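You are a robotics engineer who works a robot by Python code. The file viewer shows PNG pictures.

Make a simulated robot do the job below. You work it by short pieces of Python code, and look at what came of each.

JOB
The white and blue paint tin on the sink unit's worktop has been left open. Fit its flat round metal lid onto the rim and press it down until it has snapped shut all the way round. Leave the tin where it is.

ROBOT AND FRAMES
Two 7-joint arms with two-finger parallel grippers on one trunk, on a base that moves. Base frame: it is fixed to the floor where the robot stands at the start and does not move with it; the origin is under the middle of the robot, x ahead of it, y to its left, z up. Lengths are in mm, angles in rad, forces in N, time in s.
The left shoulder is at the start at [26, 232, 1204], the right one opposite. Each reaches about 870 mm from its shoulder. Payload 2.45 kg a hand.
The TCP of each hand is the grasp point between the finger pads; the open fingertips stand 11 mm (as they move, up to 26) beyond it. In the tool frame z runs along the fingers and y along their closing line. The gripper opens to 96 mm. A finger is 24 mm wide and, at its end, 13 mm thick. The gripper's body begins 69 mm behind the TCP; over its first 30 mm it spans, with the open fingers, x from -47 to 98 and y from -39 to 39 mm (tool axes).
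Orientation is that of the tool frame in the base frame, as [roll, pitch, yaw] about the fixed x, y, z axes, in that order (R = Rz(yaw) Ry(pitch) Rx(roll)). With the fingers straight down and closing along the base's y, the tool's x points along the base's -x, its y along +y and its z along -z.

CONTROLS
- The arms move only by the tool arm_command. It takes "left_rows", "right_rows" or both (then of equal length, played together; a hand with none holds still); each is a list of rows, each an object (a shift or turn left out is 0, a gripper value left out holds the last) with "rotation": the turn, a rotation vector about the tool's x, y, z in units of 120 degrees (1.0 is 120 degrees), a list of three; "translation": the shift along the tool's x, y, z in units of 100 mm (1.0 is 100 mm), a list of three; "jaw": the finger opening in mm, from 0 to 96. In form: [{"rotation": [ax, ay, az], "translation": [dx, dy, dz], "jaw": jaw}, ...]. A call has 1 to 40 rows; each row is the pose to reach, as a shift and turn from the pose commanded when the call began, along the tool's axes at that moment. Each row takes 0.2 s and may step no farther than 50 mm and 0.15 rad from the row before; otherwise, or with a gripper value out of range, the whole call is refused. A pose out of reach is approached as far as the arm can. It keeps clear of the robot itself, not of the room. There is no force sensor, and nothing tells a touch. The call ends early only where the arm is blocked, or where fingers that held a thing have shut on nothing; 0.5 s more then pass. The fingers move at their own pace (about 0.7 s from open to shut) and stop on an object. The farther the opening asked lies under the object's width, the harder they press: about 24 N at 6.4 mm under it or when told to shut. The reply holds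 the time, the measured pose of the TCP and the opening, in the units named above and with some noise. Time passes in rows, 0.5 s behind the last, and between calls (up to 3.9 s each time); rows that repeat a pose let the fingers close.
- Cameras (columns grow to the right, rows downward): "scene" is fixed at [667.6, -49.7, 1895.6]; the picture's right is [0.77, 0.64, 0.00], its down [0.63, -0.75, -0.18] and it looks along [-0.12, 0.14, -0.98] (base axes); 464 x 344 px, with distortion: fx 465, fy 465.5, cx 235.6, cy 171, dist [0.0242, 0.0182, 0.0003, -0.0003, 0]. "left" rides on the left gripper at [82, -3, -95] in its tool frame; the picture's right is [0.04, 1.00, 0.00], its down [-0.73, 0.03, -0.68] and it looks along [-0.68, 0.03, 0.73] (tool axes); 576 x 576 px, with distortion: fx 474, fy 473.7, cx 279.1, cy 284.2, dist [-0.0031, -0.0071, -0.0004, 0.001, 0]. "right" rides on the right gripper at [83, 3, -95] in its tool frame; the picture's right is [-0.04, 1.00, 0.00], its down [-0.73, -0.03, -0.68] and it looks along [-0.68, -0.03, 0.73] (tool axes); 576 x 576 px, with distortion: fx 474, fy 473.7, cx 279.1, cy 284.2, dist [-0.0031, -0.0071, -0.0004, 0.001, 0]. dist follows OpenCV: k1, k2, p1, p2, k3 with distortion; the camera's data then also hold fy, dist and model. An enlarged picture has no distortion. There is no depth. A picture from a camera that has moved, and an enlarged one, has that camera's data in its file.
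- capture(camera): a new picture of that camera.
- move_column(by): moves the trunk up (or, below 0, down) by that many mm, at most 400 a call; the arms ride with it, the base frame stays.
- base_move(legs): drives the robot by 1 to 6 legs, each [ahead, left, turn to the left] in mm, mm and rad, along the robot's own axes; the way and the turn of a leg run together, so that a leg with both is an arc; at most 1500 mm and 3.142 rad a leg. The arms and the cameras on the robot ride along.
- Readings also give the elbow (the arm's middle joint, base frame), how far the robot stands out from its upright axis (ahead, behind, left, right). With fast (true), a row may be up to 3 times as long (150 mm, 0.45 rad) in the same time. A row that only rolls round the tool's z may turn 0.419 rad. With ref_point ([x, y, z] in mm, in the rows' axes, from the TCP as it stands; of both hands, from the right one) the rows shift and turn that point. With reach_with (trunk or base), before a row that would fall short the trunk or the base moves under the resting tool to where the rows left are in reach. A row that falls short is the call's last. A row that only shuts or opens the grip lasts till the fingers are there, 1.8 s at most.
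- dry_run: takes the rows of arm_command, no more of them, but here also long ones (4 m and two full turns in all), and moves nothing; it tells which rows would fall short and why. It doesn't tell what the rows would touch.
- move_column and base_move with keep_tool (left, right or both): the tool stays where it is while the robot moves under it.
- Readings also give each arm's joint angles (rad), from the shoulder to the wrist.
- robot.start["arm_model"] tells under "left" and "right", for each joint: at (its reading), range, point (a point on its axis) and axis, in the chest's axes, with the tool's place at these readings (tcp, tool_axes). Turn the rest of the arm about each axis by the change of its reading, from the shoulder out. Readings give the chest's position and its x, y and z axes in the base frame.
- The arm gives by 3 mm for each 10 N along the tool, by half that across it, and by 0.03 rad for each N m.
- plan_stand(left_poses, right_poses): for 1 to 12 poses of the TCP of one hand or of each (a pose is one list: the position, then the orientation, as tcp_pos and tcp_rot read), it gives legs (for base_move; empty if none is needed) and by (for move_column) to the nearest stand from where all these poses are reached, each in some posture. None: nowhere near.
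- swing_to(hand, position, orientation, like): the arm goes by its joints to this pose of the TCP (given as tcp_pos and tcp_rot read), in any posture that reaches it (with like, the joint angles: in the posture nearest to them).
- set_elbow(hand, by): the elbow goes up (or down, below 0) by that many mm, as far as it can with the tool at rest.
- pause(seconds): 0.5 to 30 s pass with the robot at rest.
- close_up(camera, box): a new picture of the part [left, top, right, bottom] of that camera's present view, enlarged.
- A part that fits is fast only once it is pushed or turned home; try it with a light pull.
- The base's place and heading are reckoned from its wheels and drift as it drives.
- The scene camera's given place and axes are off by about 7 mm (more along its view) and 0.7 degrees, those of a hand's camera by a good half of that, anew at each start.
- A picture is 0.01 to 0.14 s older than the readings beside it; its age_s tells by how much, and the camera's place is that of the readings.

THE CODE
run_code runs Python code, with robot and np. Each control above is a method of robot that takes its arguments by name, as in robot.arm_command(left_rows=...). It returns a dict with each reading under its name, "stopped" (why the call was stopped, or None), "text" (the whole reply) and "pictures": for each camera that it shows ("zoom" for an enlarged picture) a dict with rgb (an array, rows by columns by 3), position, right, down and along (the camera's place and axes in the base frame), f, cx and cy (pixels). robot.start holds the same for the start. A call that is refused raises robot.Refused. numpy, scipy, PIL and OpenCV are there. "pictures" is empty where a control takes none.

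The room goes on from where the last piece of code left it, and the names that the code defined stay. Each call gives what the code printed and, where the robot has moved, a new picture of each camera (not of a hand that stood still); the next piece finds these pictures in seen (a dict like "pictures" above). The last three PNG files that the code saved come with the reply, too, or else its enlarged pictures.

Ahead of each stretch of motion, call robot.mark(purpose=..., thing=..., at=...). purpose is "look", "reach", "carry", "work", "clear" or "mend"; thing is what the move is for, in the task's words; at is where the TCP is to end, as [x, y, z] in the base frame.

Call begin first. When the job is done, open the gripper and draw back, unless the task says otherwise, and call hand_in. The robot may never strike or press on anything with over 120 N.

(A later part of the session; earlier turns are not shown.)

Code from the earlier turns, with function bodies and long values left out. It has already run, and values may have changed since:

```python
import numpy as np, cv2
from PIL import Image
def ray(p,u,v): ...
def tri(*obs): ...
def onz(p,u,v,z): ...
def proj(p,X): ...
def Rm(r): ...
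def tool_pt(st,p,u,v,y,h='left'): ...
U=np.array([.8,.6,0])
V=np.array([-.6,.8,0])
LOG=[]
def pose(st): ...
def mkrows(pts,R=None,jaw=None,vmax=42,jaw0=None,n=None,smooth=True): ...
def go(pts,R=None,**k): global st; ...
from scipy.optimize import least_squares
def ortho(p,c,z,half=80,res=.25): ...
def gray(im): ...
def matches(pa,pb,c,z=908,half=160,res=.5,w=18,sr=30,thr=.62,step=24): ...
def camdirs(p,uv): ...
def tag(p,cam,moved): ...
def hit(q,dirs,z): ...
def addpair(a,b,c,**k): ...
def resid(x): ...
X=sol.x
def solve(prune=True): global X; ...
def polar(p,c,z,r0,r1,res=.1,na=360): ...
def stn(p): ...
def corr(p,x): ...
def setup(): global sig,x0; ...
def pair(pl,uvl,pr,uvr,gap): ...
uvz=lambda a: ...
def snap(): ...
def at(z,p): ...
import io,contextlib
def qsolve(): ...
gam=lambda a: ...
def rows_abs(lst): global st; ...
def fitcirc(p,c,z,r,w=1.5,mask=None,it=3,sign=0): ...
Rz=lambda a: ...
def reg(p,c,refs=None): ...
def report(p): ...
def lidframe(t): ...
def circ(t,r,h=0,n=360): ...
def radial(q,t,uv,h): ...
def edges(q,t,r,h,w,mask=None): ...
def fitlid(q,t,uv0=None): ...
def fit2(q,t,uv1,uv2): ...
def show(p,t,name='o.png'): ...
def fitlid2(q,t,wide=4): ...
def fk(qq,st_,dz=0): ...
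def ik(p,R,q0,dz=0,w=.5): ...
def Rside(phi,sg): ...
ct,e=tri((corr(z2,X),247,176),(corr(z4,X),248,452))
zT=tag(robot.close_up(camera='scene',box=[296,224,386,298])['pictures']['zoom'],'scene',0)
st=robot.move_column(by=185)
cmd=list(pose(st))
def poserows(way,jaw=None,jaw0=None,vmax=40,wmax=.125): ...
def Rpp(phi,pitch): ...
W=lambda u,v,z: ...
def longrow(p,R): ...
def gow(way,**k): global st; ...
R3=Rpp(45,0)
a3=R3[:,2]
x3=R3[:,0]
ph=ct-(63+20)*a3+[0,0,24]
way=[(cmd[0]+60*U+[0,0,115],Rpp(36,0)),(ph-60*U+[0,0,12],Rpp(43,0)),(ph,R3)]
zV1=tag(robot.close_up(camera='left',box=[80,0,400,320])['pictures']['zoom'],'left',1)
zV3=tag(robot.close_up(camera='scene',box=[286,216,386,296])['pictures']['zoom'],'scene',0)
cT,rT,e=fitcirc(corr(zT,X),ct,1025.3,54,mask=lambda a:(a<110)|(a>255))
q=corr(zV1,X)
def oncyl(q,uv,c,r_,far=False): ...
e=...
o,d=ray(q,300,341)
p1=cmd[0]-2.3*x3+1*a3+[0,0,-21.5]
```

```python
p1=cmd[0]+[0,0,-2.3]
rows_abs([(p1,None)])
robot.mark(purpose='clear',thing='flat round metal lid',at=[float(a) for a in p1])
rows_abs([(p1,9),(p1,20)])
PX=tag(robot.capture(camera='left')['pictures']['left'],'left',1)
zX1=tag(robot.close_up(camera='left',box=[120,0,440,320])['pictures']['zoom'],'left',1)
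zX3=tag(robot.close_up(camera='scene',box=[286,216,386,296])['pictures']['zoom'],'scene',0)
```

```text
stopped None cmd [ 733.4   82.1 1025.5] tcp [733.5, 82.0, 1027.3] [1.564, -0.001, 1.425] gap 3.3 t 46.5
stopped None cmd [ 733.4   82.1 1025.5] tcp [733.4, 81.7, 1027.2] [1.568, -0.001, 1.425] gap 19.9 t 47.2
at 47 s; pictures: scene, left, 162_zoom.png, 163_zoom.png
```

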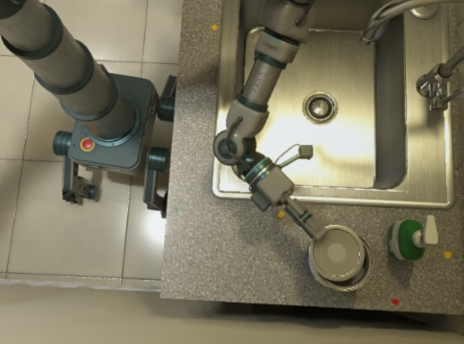

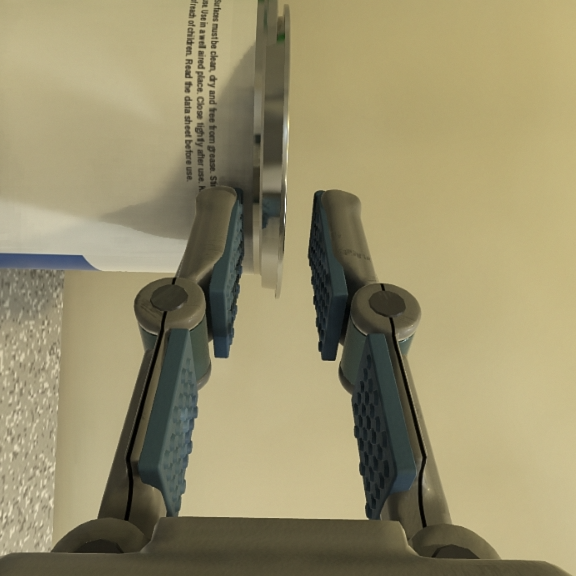

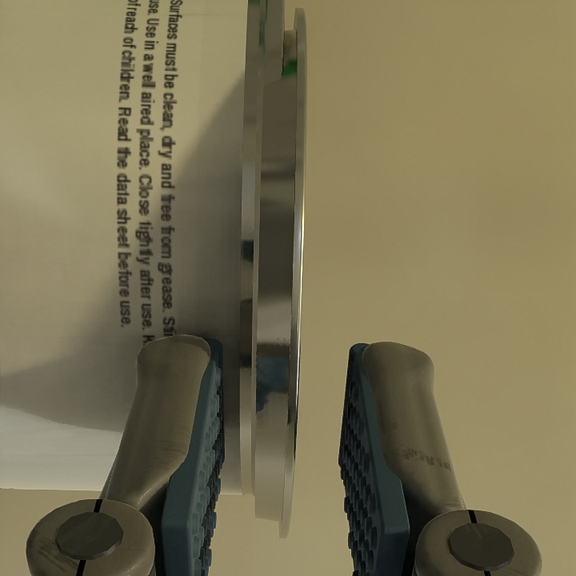

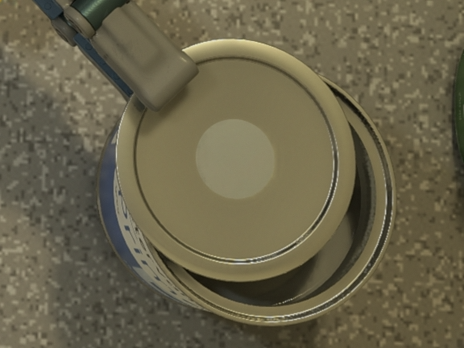

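```python
ZT=1025.3
qT=corr(zT,X)
c_in,r_in,e=fitcirc(qT,ct-2*U,ZT-4,46.2,w=2,sign=1,mask=lambda a:(a<165)|(a>290));print('opening',uvz(c_in),r_in,e)
cT=695.5*U-429.6*V+[0,0,ZT]
Image.fromarray(polar(qT,cT,ZT,42,58,.05,1000)).save('o.png')
def lidoff(z_,h=3.3,guess=None):
    q=corr(z_,X)
    c,r_,e=fitcirc(q,guess,ZT+h,41.2,w=3,sign=1,mask=lambda a:(a<100)|(a>165))
    c2,r2,e2=fitcirc(q,c,ZT+h-1.2,16.3)
    print('off',((c-cT)@R3).round(2),round(r_,2),round(e,2),'dot',((c2-cT)@R3).round(2),round(r2,2),round(e2,2));return c
c=lidoff(zX3,guess=onz(corr(zX3,X),235.5,159,ZT+2))
```

```text
opening [ 694.78 -428.94 1021.3 ] 45.85411586633446 0.20788755228482003
off [ -0.29   3.3  -18.45] 42.3 0.03 dot [ -0.21   2.1  -18.4 ] 16.39 0.05
at 47 s; pictures: o.png
```

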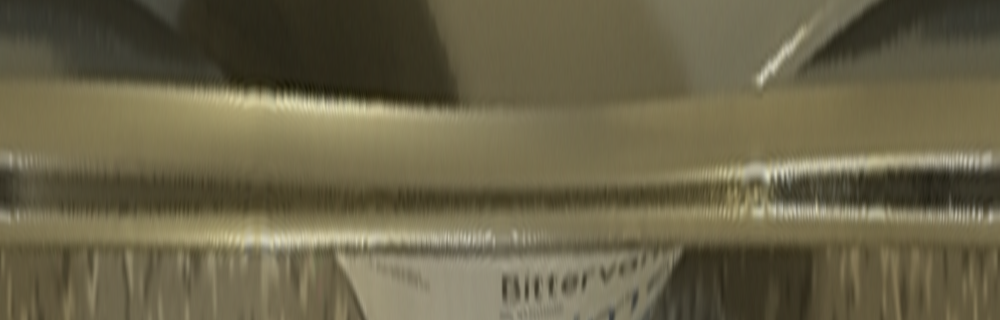

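```python
p0=cmd[0].copy();dz=np.array([0,0,-2.5]);p1=p0+0.5*a3+dz
robot.mark(purpose='work',thing='flat round metal lid',at=[float(a) for a in p1])
rows_abs([(p0-12*a3,None),(p0-21*a3+dz*.5,None),(p0-21*a3+dz,12),(p0-19*a3+dz,0),(p0-12*a3+dz,0),(p0-5*a3+dz,0),(p1,0)])
zY1=tag(robot.close_up(camera='left',box=[120,0,440,320])['pictures']['zoom'],'left',1)
zY3=tag(robot.close_up(camera='scene',box=[296,224,386,298])['pictures']['zoom'],'scene',0)
c=lidoff(zY3,guess=cT-4*a3)
```

```text
stopped None cmd [ 733.9   82.1 1023. ] tcp [734.5, 84.5, 1025.8] [1.559, -0.003, 1.423] gap 0.2 t 48.9
off [ 2.44  3.3  -4.81] 42.32 0.03 dot [ 2.52  2.1  -4.78] 16.38 0.05
at 49 s; pictures: scene, left, 166_zoom.png, 167_zoom.png
```

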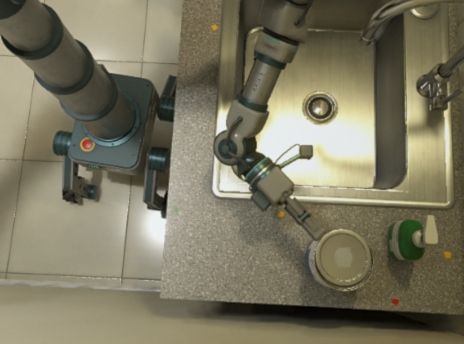

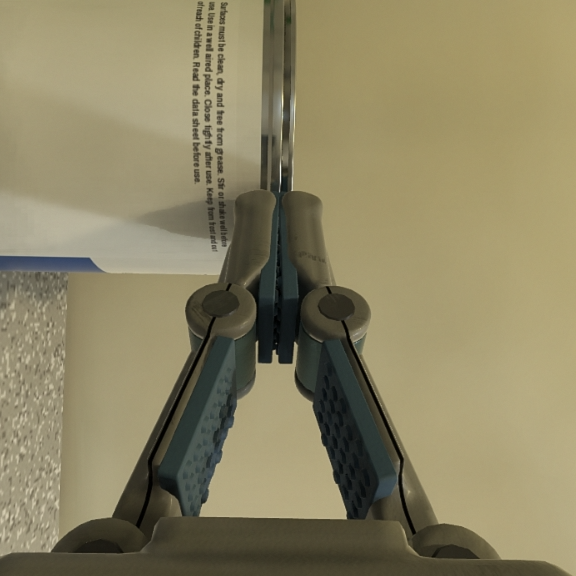

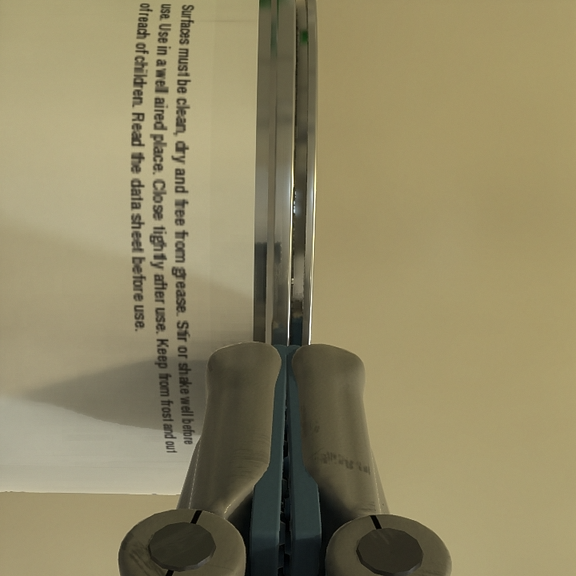

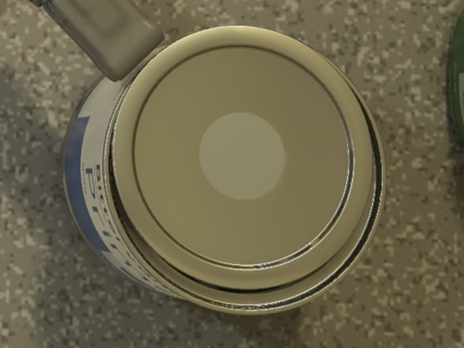

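```python
p0=cmd[0].copy();p1=p0+4.2*a3-4.5*x3
robot.mark(purpose='work',thing='flat round metal lid',at=[float(a) for a in p1])
go([p1],n=3)
zZ1=tag(robot.close_up(camera='left',box=[120,0,440,320])['pictures']['zoom'],'left',1)
zZ3=tag(robot.close_up(camera='scene',box=[296,224,386,298])['pictures']['zoom'],'scene',0)
c=lidoff(zZ3,guess=cT-1*a3+1*x3)
Image.fromarray(np.vstack([polar(corr(z_,X),cT,ZT,42,58,.05,1000) for z_ in (zT,zZ3)])).save('o.png')
Image.fromarray(zZ3['rgb']).save('o2.png');Image.fromarray(zZ1['rgb']).save('o3.png')
```

```text
stopped None cmd [ 737.4   77.  1023. ] tcp [737.6, 77.8, 1026.9] [1.561, -0.003, 1.426] gap 0.2 elbow [448.7, 360.7, 1201.9] t 49.9
off [ 1.34  3.3  -0.5 ] 42.31 0.03 dot [ 1.39  2.1  -0.48] 16.37 0.0
at 50 s; pictures: scene, left, o.png, o2.png, o3.png
```

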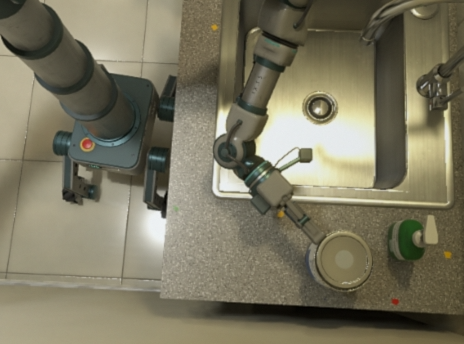

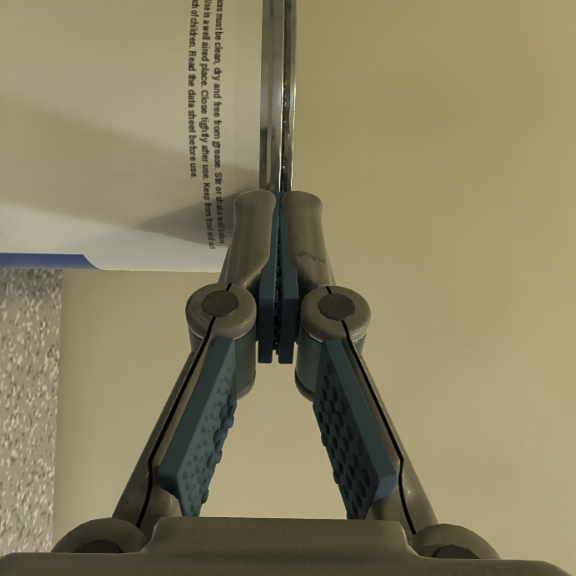

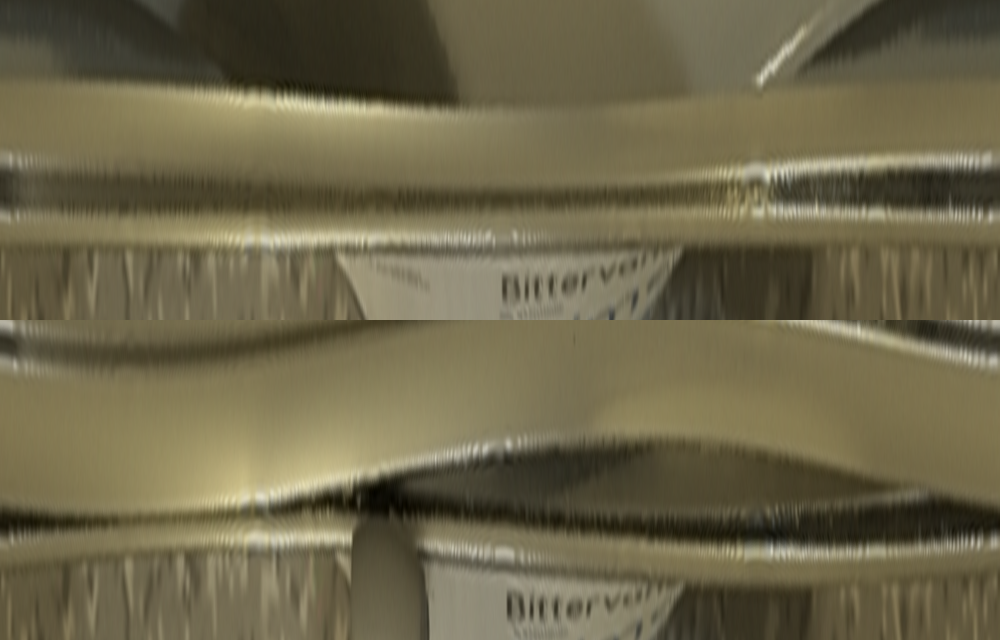

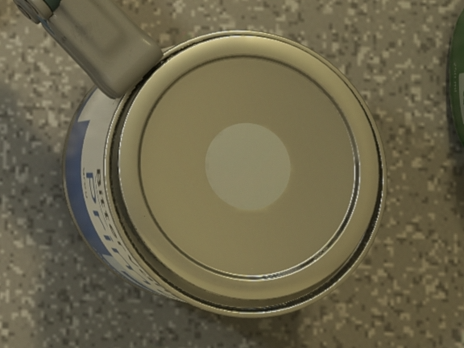

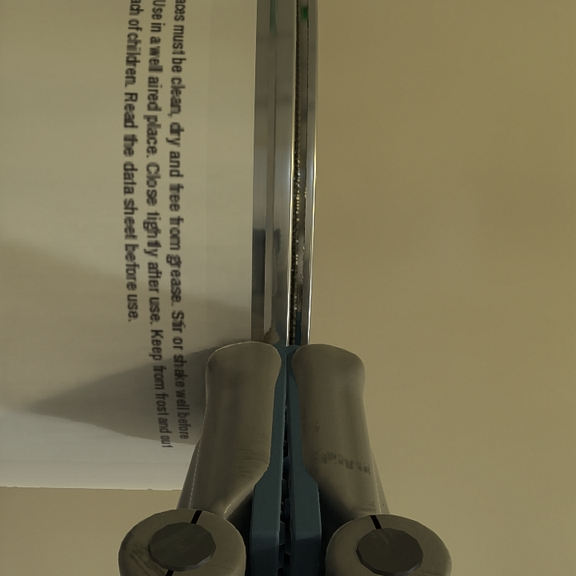

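```python
Rv=Rpp(45,90);p0=cmd[0].copy();pv=cT+[0,0,50]
way=[(p0-22*a3+[0,0,12],Rpp(45,4)),(p0-10*a3+[0,0,60],Rpp(45,40)),(pv+[0,0,18]-8*a3,Rpp(45,84)),(pv,Rv)]
rows=poserows(way,wmax=.135)
print(len(rows),robot.dry_run(left_rows=rows+[longrow(cT+45*a3,Rv)])['text'])
def shift(za_,zb_):
    A,B=[polar(corr(z_,X),cT,ZT,52.3,56.3,.05,360).astype(float).sum(2) for z_ in (za_,zb_)];return A,B
out=[]
for z_ in (zT,zY3,zZ3):
    c,r_,e=fitcirc(corr(z_,X),cT,ZT,54.3,w=1.3,sign=-1,mask=lambda a:((a>10)&(a<115))|((a>250)&(a<350)));print(((c-cT)@R3).round(2),r_,e)
```

```text
14 every row is in reach
[-0.09  0.   -0.15] 54.212284807295774 0.04680650247510698
[-0.46  0.   -1.26] 54.41777207002278 0.1961585898505831
[-0.14  0.    0.31] 53.569845146331915 0.048088299526064304
at 50 s; pictures: scene
```

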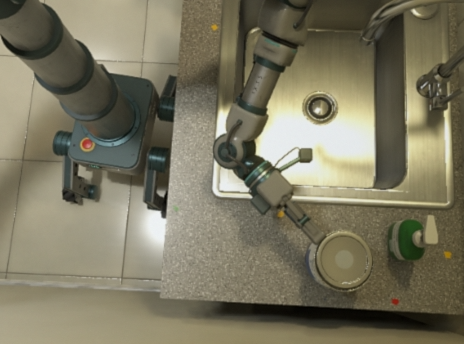

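```python
robot.mark(purpose='reach',thing='flat round metal lid',at=[float(a) for a in pv])
gow(way,wmax=.135)
Pa=tag(robot.capture(camera='left')['pictures']['left'],'left',1)
za1=tag(robot.close_up(camera='left',box=[100,0,460,360])['pictures']['zoom'],'left',1)
za3=tag(robot.close_up(camera='scene',box=[296,224,386,298])['pictures']['zoom'],'scene',0)
```

```text
stopped None cmd [ 695.5 -429.6 1075.3] tcp [ 695.7 -429.9 1079.2] rot err [-0.002 -0.01  -0.002] gap 0.2 elbow [ 622.82 -136.24 1401.6 ] [-0.75, 1.67, 0.333, 1.297, 1.758, -1.178, -0.913] t 53.3
at 53 s; pictures: scene, left, 177_zoom.png, 178_zoom.png
```

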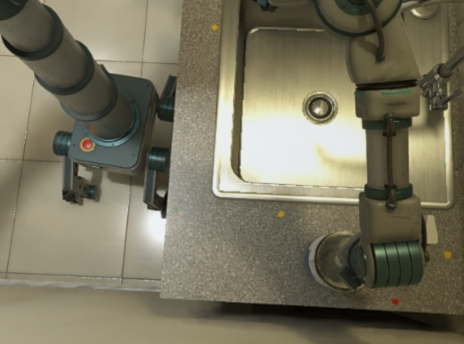

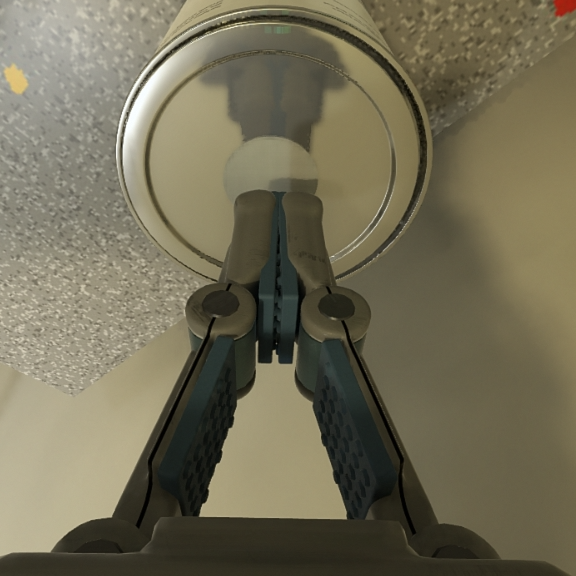

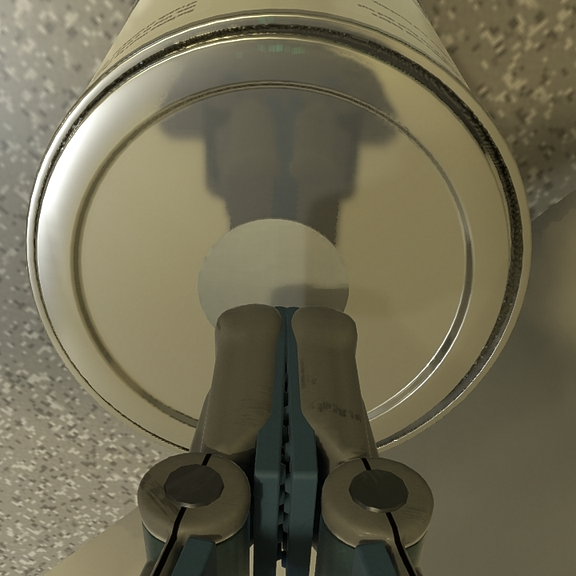

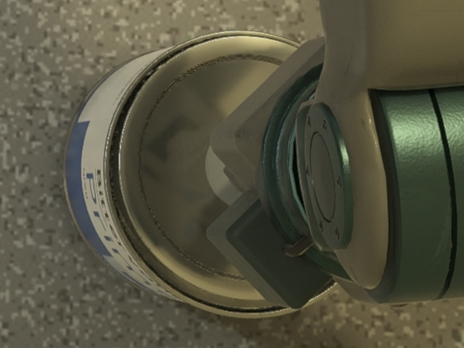

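```python
q=corr(za1,X)
msk=lambda a:~((a>195)&(a<255))
def fitfree(q,t,r_,w,mask,it=(1,.6,.4)):
    t=np.array(t,float)
    for k in it:
        e1=edges(q,t,r_,0,w*k,mask);f=least_squares(lambda p:radial(q,np.r_[p,t[3:]],e1,0)-r_,t[:3],loss='cauchy',f_scale=.1);t[:3]=f.x
    return t,np.median(np.abs(f.fun))
t0=np.r_[cT+[0,0,3.3],0,0]
t0[:3]=least_squares(lambda p:np.r_[radial(q,np.r_[p,0,0],[(274,219),(198,282),(349,285)],-1.23)-16.25,radial(q,np.r_[p,0,0],[(280,35),(39,240),(514,240)],0)-49.4],t0[:3]).x
tA=fitlid(q,t0)
print(((tA[:3]-cT)@R3).round(2),'cam',((q['position']-tA[:3])@R3).round(2))
Image.fromarray(np.vstack([polar(q,tA[:3],tA[2],38,58,.05,1080),polar(q,tA[:3],tA[2]-3.3,38,58,.05,1080)])).save('o.png')
uvs=[(27,235),(531,235),(60,350),(125,416),(175,441),(400,441),(470,390),(515,315),(505,130),(60,118)]
f=least_squares(lambda p:radial(q,np.r_[p,tA[2]-3.6,tA[3:]],uvs,0)-54.2,tA[:2]);print('lid - tin',(np.r_[tA[:2]-f.x,0]@R3).round(2),f.fun.round(2))
```

```text
lid [ 694.21 -430.2  1032.47] tilt about U,V [-0.18  0.17] err 0.053
[-1.34  7.17 -0.49] cam [ 83.26 142.84  -1.81]
lid - tin [-0.36  0.   -1.68] [-0.53 -1.02 -0.14 -0.54 -1.4   0.58  0.18 -0.99 -0.85 -0.52]
at 53 s; pictures: o.png
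```

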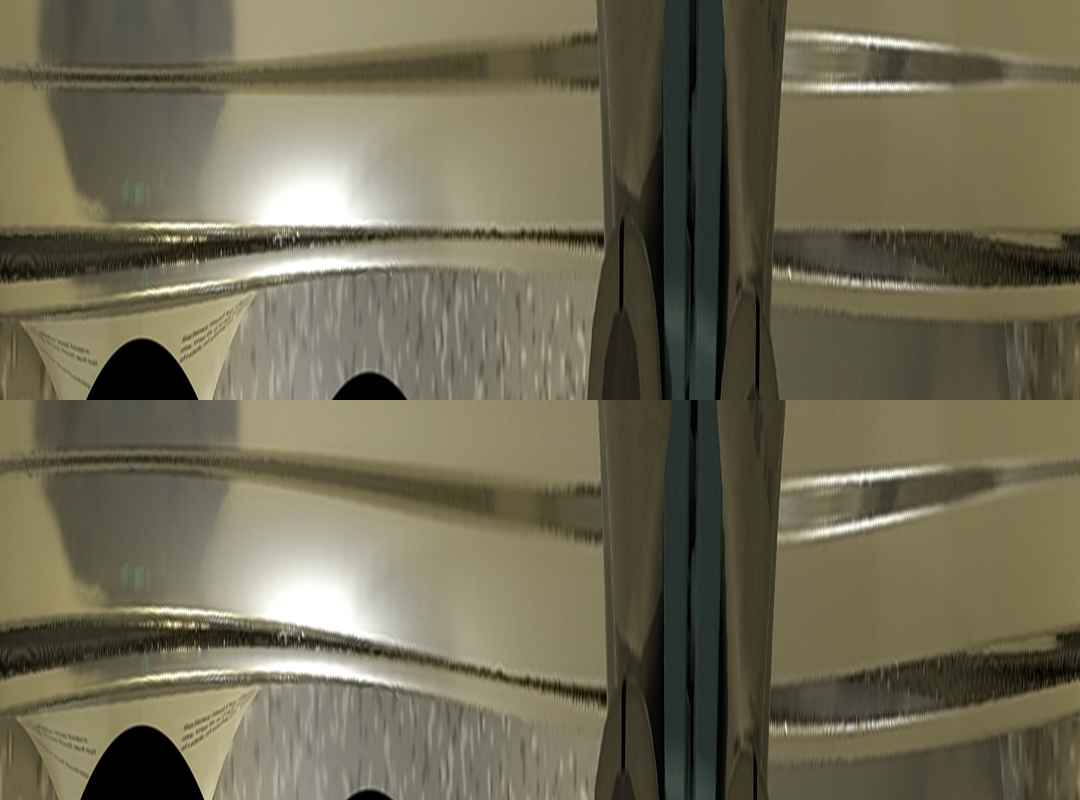

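```python
p0=cmd[0].copy();p1=p0+0.7*x3-1.2*a3+[0,0,-24.3];p2=p1-2.1*x3+0.9*a3
robot.mark(purpose='work',thing='flat round metal lid',at=[float(a) for a in p2])
rows_abs([(p1+[0,0,13],None),(p1+[0,0,4],None),(p1,None),(p1-.5*x3+.2*a3,None),(p2,None)])
def look(t_guess=None):
    global tA
    z_=tag(robot.close_up(camera='left',box=[80,0,480,400])['pictures']['zoom'],'left',1);q=corr(z_,X)
    best=None
    for dx in (-3,0,3):
      for dz in (-6,-3,0):
        with contextlib.redirect_stdout(io.StringIO()): t=fitlid(q,tA+np.r_[dx*x3+[0,0,dz],0,0]);t=fitlid(q,t)
        e=np.median(np.abs(np.r_[radial(q,t,edges(q,t,49.4,0,.6),0)-49.4,radial(q,t,edges(q,t,16.25,-1.23,.9),-1.23)-16.25]))
        if best is None or e<best[0]:best=(e,t)
    tA=best[1]
    print('lid',((tA[:3]-cT)@R3).round(2),'tilt',np.degrees(tA[3:]).round(2),'cam',((q['position']-tA[:3])@R3).round(2),'err',best[0].round(3))
    Image.fromarray(np.vstack([polar(q,tA[:3],tA[2],38,58,.05,1080),polar(q,tA[:3],tA[2]-3.3,38,58,.05,1080)])).save('o.png');Image.fromarray(z_['rgb']).save('o2.png')
    z3_=tag(robot.close_up(camera='scene',box=[296,224,386,298])['pictures']['zoom'],'scene',0);Image.fromarray(z3_['rgb']).save('o3.png')
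    return z_,z3_
zb1,zb3=look()
```

```text
stopped None cmd [ 813.7   72.3 1051. ] tcp [814.6, 70.9, 1055.8] [3.135, -0.001, 1.428] gap 0.2 t 54.8
lid [-3.03  6.11 -1.04] tilt [-0.97  0.89] cam [ 83.57 119.6   -1.77] err 0.125
at 55 s; pictures: scene, left, o.png, o2.png, o3.png
```

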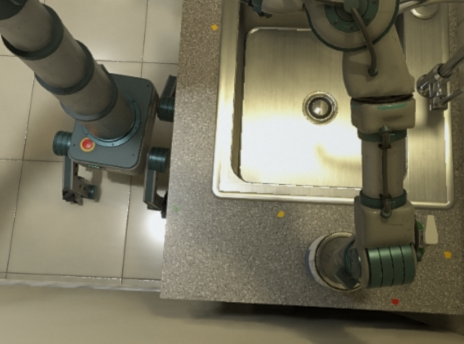

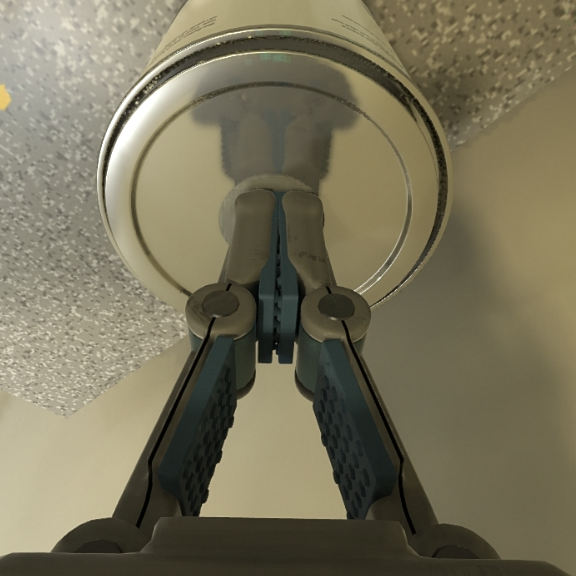

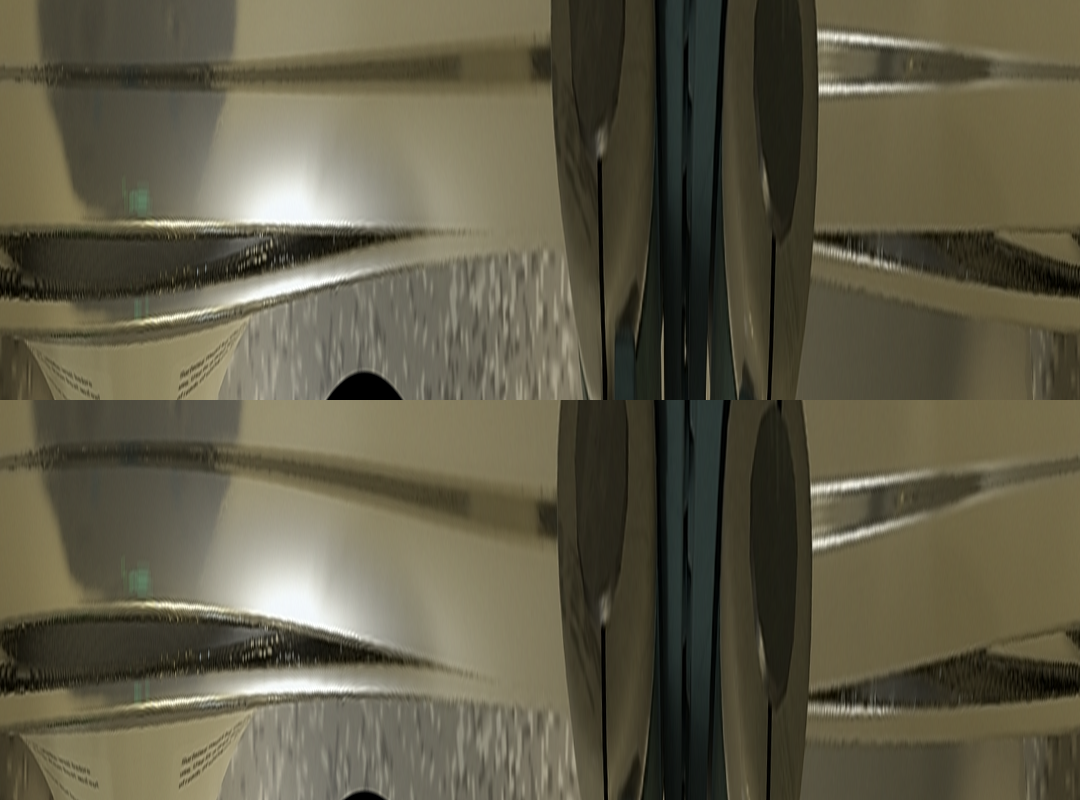

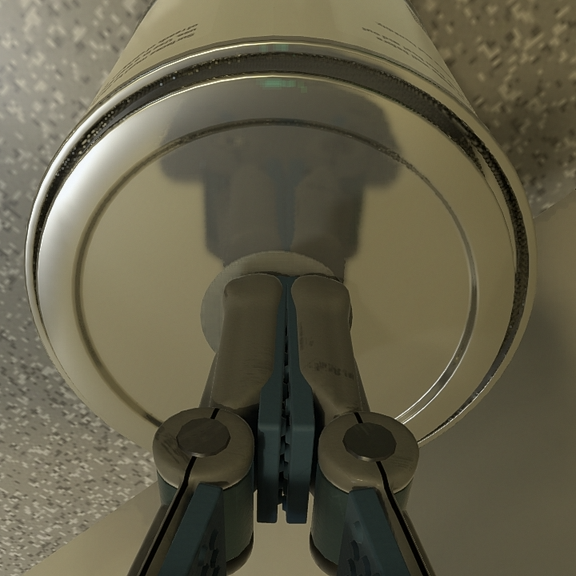

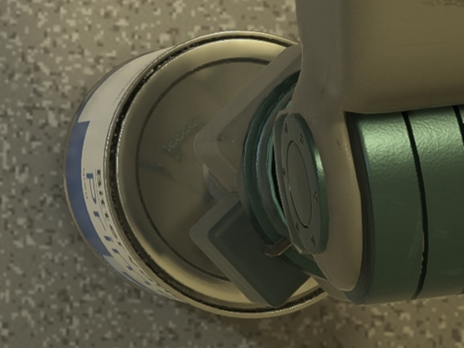

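```python
p0=cmd[0]+0.9*a3;zc=p0[2]+1.0   # commanded height of first touch
pC=p0.copy();pC[2]=zc
p1=pC+[0,0,-15]
robot.mark(purpose='work',thing='flat round metal lid',at=[float(a) for a in p1])
rows_abs([(p0,None),(pC+[0,0,-4],None),(pC+[0,0,-8],None),(pC+[0,0,-12],None),(p1,None)])
zc1,zc3=look()
```

```text
stopped None cmd [ 814.6   72.1 1037. ] tcp [815.9, 71.6, 1054.9] [3.125, -0.005, 1.428] gap 0.2 t 56.4
lid [-1.99  6.81 -0.78] tilt [-1.02  1.21] cam [ 83.41 119.    -2.97] err 0.15
at 56 s; pictures: scene, right, o.png, o2.png, o3.png
```

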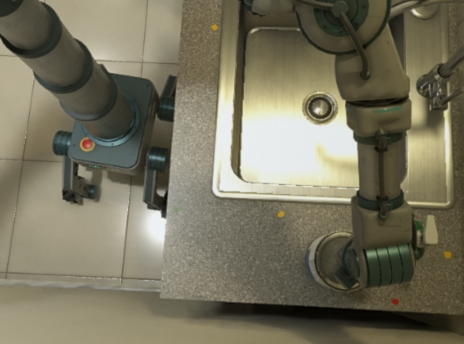

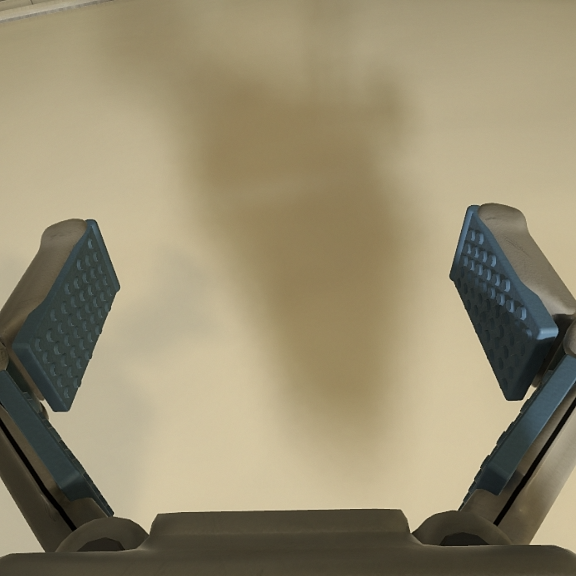

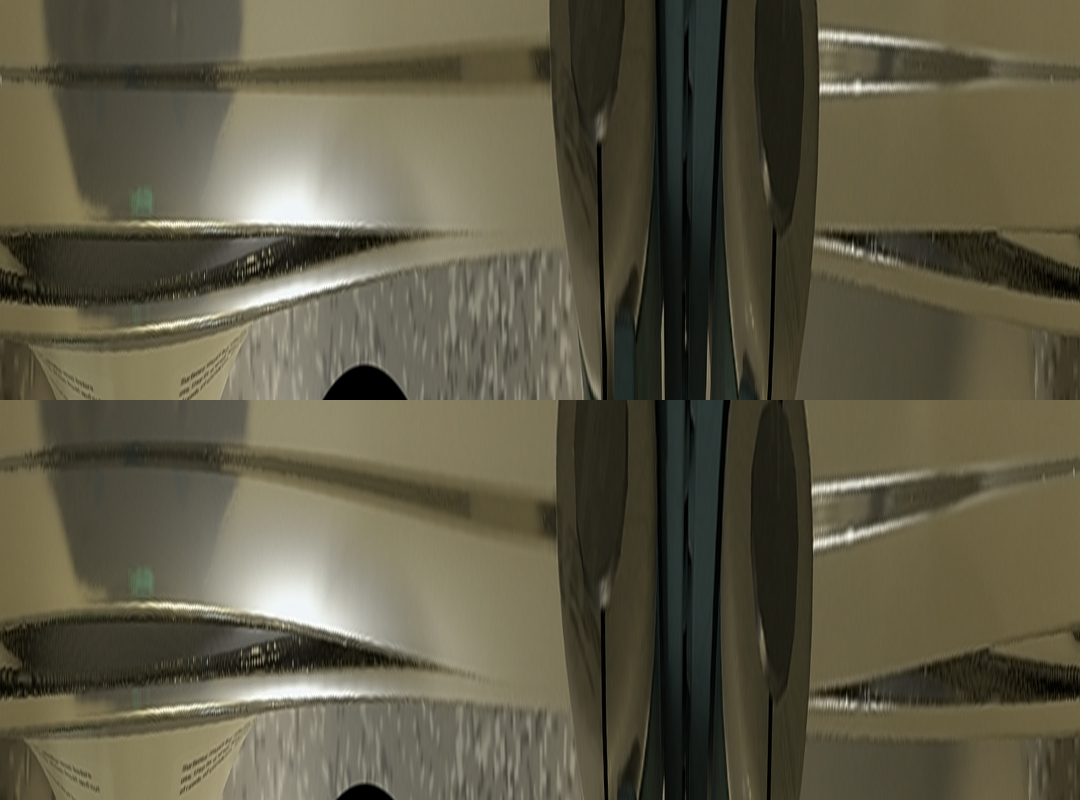

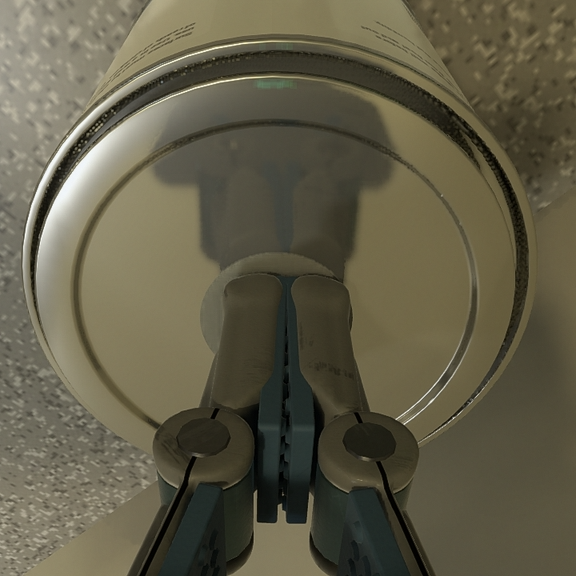

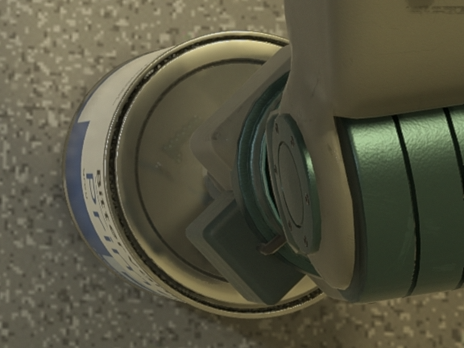

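```python
for st_ in LOG[-3:]:
    print(st_['chest position'],st_['chest axes'],st_['left_joint angles'],st_['left_tcp_pos'],st_['right_tcp_pos'],st_['robot x, y, heading'],st_['trunk travel left (down, up)'])
sa,sb=LOG[-2],LOG[-1]
print('fk own chest',fk(sb['left_joint angles'],sb)[0],'fk old chest',fk(sb['left_joint angles'],sa)[0],'before',fk(sa['left_joint angles'],sa)[0])
print(st['text'])
```

```text
[51.3, 45.3, 1388.2] [[0.4911, -0.8711, -0.0028], [0.8711, 0.4911, -0.0027], [0.0037, -0.0011, 1.0]] [-0.75, 1.67, 0.333, 1.297, 1.758, -1.178, -0.913] [814.5, 73.5, 1079.2] [151.5, -421.1, 1420.2] [47.1, 46.3, -1.054] [-557.0, 10.0]
[50.5, 44.3, 1387.1] [[0.4911, -0.8711, -0.0026], [0.8711, 0.4911, -0.0023], [0.0033, -0.0012, 1.0]] [-0.885, 1.733, 0.328, 1.262, 1.861, -1.068, -0.941] [814.6, 70.9, 1055.8] [151.3, -421.2, 1420.2] [47.0, 46.4, -1.054] [-557.0, 10.0]
[43.9, 45.8, 1389.0] [[0.4912, -0.8711, 0.0009], [0.8711, 0.4912, 0.0018], [-0.002, -0.0001, 1.0]] [-0.923, 1.782, 0.29, 1.23, 1.939, -1.014, -0.972] [815.9, 71.6, 1054.9] [148.4, -421.4, 1420.6] [47.0, 46.5, -1.054] [-557.0, 10.0]
fk own chest [ 813.2362   73.4498 1057.2126] fk old chest [ 818.0342   72.2482 1051.2747] before [ 812.982    74.0409 1056.9679]
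time: 56.4
left_tcp_pos: [815.9, 71.6, 1054.9]
left_tcp_rot: [3.125, -0.005, 1.428]
left_finger_gap: 0.2
left_joint angles: [-0.923, 1.782, 0.29, 1.23, 1.939, -1.014, -0.972]
left_elbow: [584.6, 236.9, 1414.8]
right_tcp_pos: [148.4, -421.4, 1420.6]
right_tcp_rot: [3.141, -0.001, 2.084]
right_finger_gap: 95.8
right_joint angles: [1.857, 0.543, -1.264, 1.585, -1.293, 2.011, -1.998]
right_elbow: [-130.8, -413.4, 1487.2]
left joints allow a turn about the tool's z of: [1.92, -4.363]
trunk travel left (down, up): [-557.0, 10.0]
robot x, y, heading: [47.0, 46.5, -1.054]
stands out: [507.0, 312.0, 752.0, 464.0]
chest position: [43.9, 45.8, 1389.0]
chest axes: [[0.4912, -0.8711, 0.0009], [0.8711, 0.4912, 0.0018], [-0.002, -0.0001, 1.0]]
at 56 s; pictures: none, as the robot has not moved
```

```python
p1=pC+[0,0,-26]
robot.mark(purpose='work',thing='flat round metal lid',at=[float(a) for a in p1])
rows_abs([(pC+[0,0,-19],None),(pC+[0,0,-23],None),(p1,None)])
print(st['chest position'],st['chest axes'])
zd1,zd3=look()
```

```text
stopped None cmd [ 814.6   72.1 1026. ] tcp [815.6, 71.5, 1054.7] [3.112, -0.007, 1.428] gap 0.2 t 57.4
[38.6, 47.8, 1389.7] [[0.4913, -0.871, 0.0039], [0.871, 0.4913, 0.0051], [-0.0063, 0.0009, 1.0]]
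lid [-2.47  6.85  0.02] tilt [-0.26  0.17] cam [ 82.97 118.67  -4.54] err 0.15
at 57 s; pictures: scene, right, o.png, o2.png, o3.png
```

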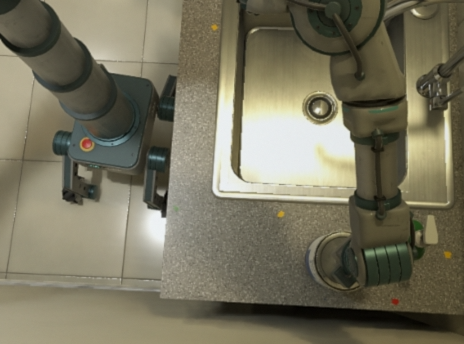

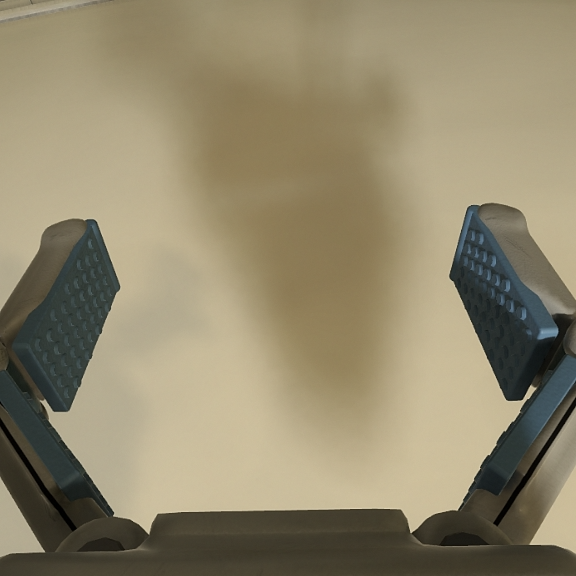

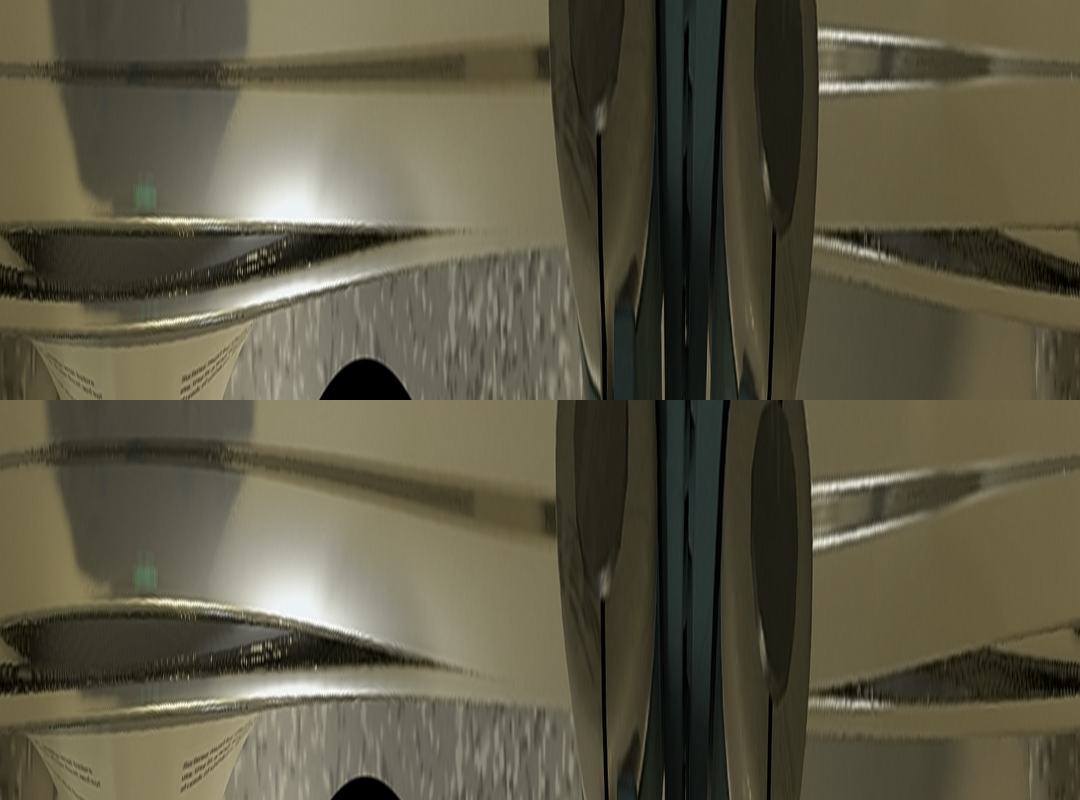

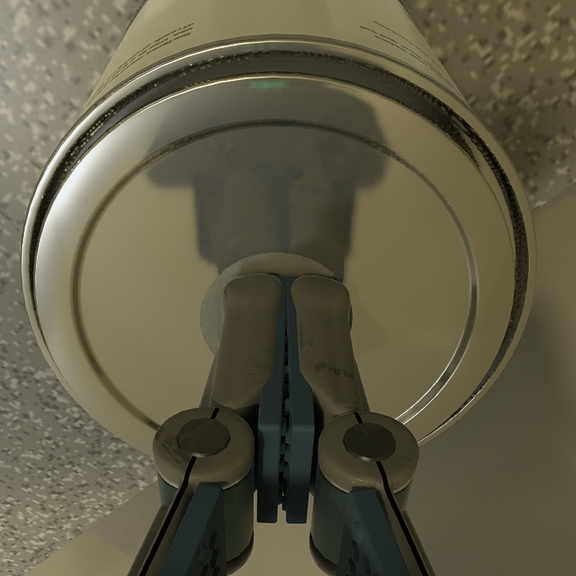

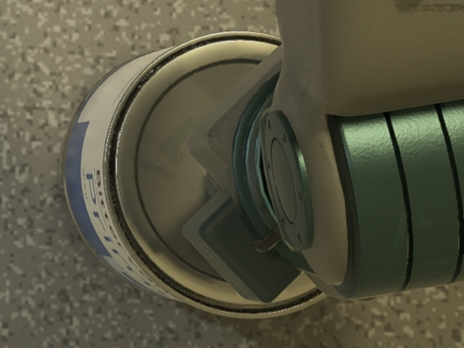

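```python
def press_at(ang,depth=24,r_=37):
    p0=cmd[0].copy();up=p0.copy();up[2]=zc+4
    p=pC+r_*(np.cos(np.radians(ang))*x3+np.sin(np.radians(ang))*a3)
    robot.mark(purpose='work',thing='flat round metal lid',at=[float(a) for a in p+[0,0,-depth]])
    lst=[]
    if p0[2]<zc: lst+=[((p0+up)/2,None),(up,None)]
    lst+=[((up+p)/2+[0,0,6],None),(p+[0,0,5],None),(p+[0,0,-2],None),(p+[0,0,-.45*depth],None),(p+[0,0,-.8*depth],None),(p+[0,0,-depth],None)]
    rows_abs(lst);print(st['chest position'],st['chest axes'][2])
press_at(-90)
ze1,ze3=look()
```

```text
stopped None cmd [ 777.9   77.4 1028. ] tcp [779.3, 75.1, 1054.7] [3.114, -0.005, 1.43] gap 0.2 t 59.3
[40.5, 46.9, 1389.6] [-0.0044, 0.0001, 1.0]
lid [-2.93  7.96  0.6 ] tilt [-0.15  0.24] cam [ 81.89 118.76 -41.27] err 0.05
at 59 s; pictures: scene, left, o.png, o2.png, o3.png
```

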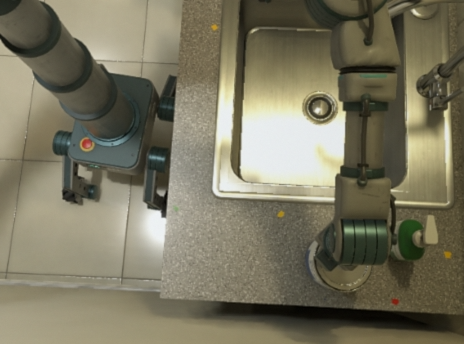

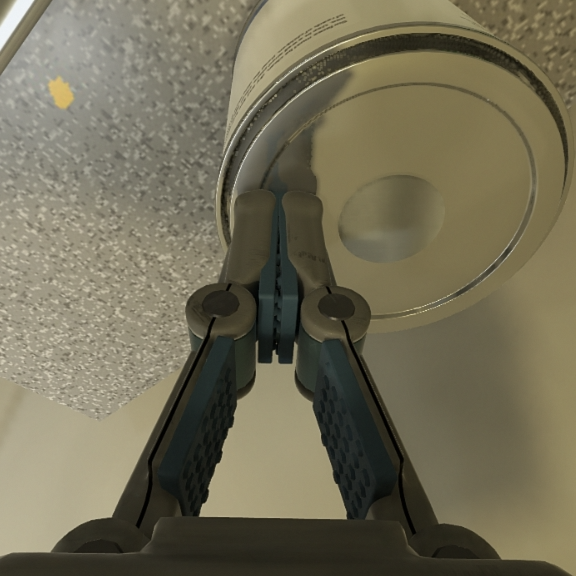

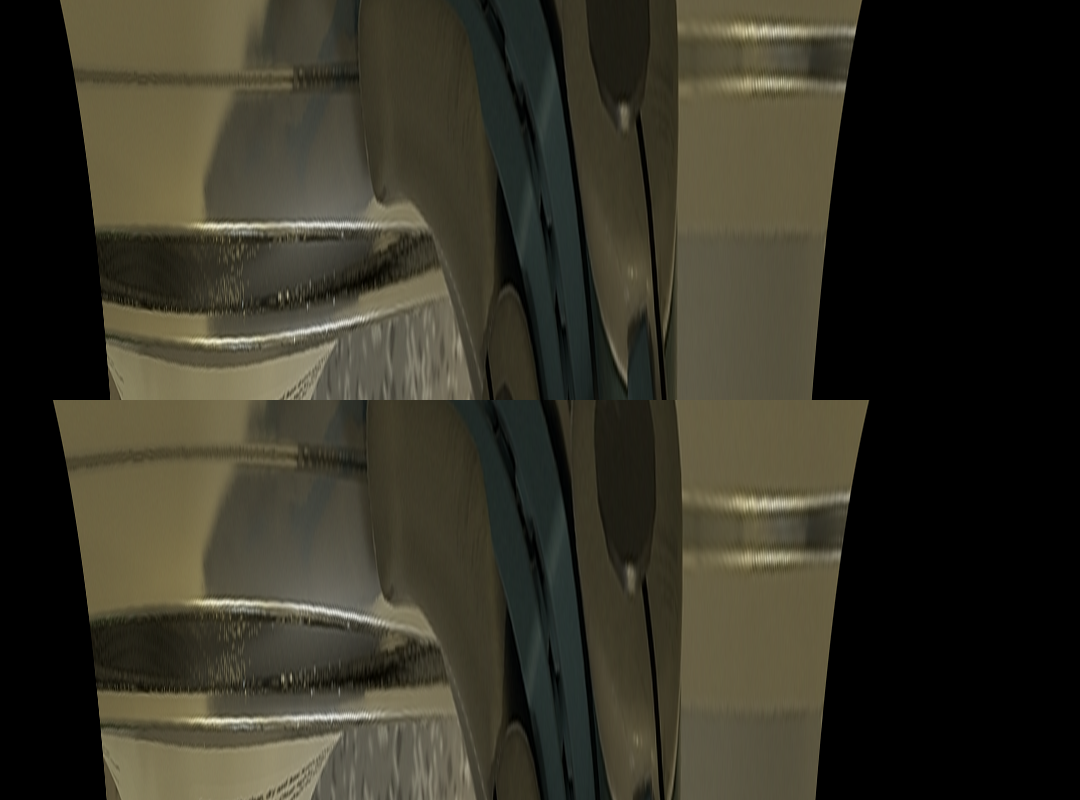

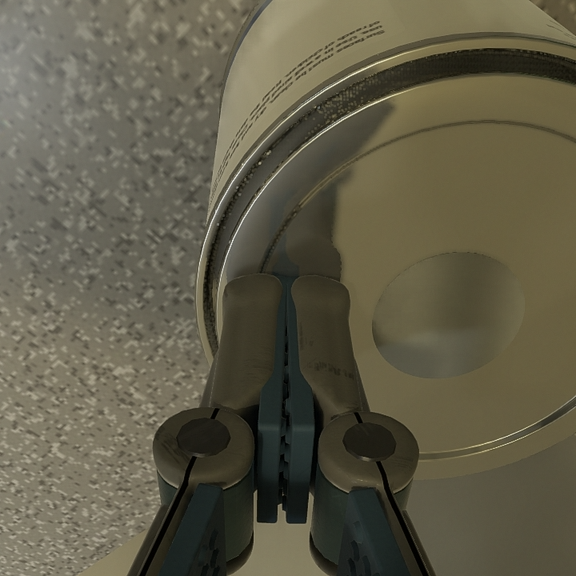

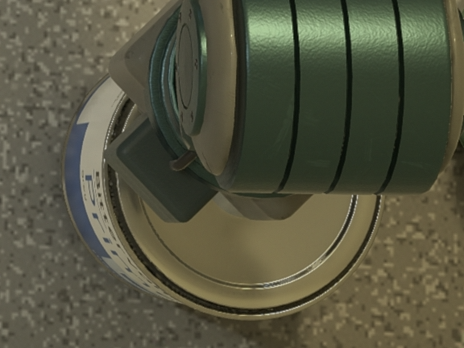

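```python
Pe=tag(robot.close_up(camera='left',box=[196,0,576,380])['pictures']['zoom'],'left',1)
q=corr(Pe,X);tE=fitlid(q,tA)
Image.fromarray(np.vstack([polar(q,tE[:3],tE[2]-3.3,44,58,.05,1080)]+[polar(corr(z_,X),cT,ZT,44,58,.05,1080) for z_ in (zT,zb3,zd3,ze3)])).save('o.png')
zz=robot.close_up(camera='left',box=[205,90,325,210])['pictures']['zoom'];zz2=robot.close_up(camera='left',box=[456,20,576,140])['pictures']['zoom']
Image.fromarray(gam(np.hstack([zz['rgb'],zz2['rgb']]))).save('o2.png')
```

```text
lid [ 693.99 -431.83 1033.58] tilt about U,V [-0.1   0.08] err 0.068
at 59 s; pictures: o.png, o2.png
```

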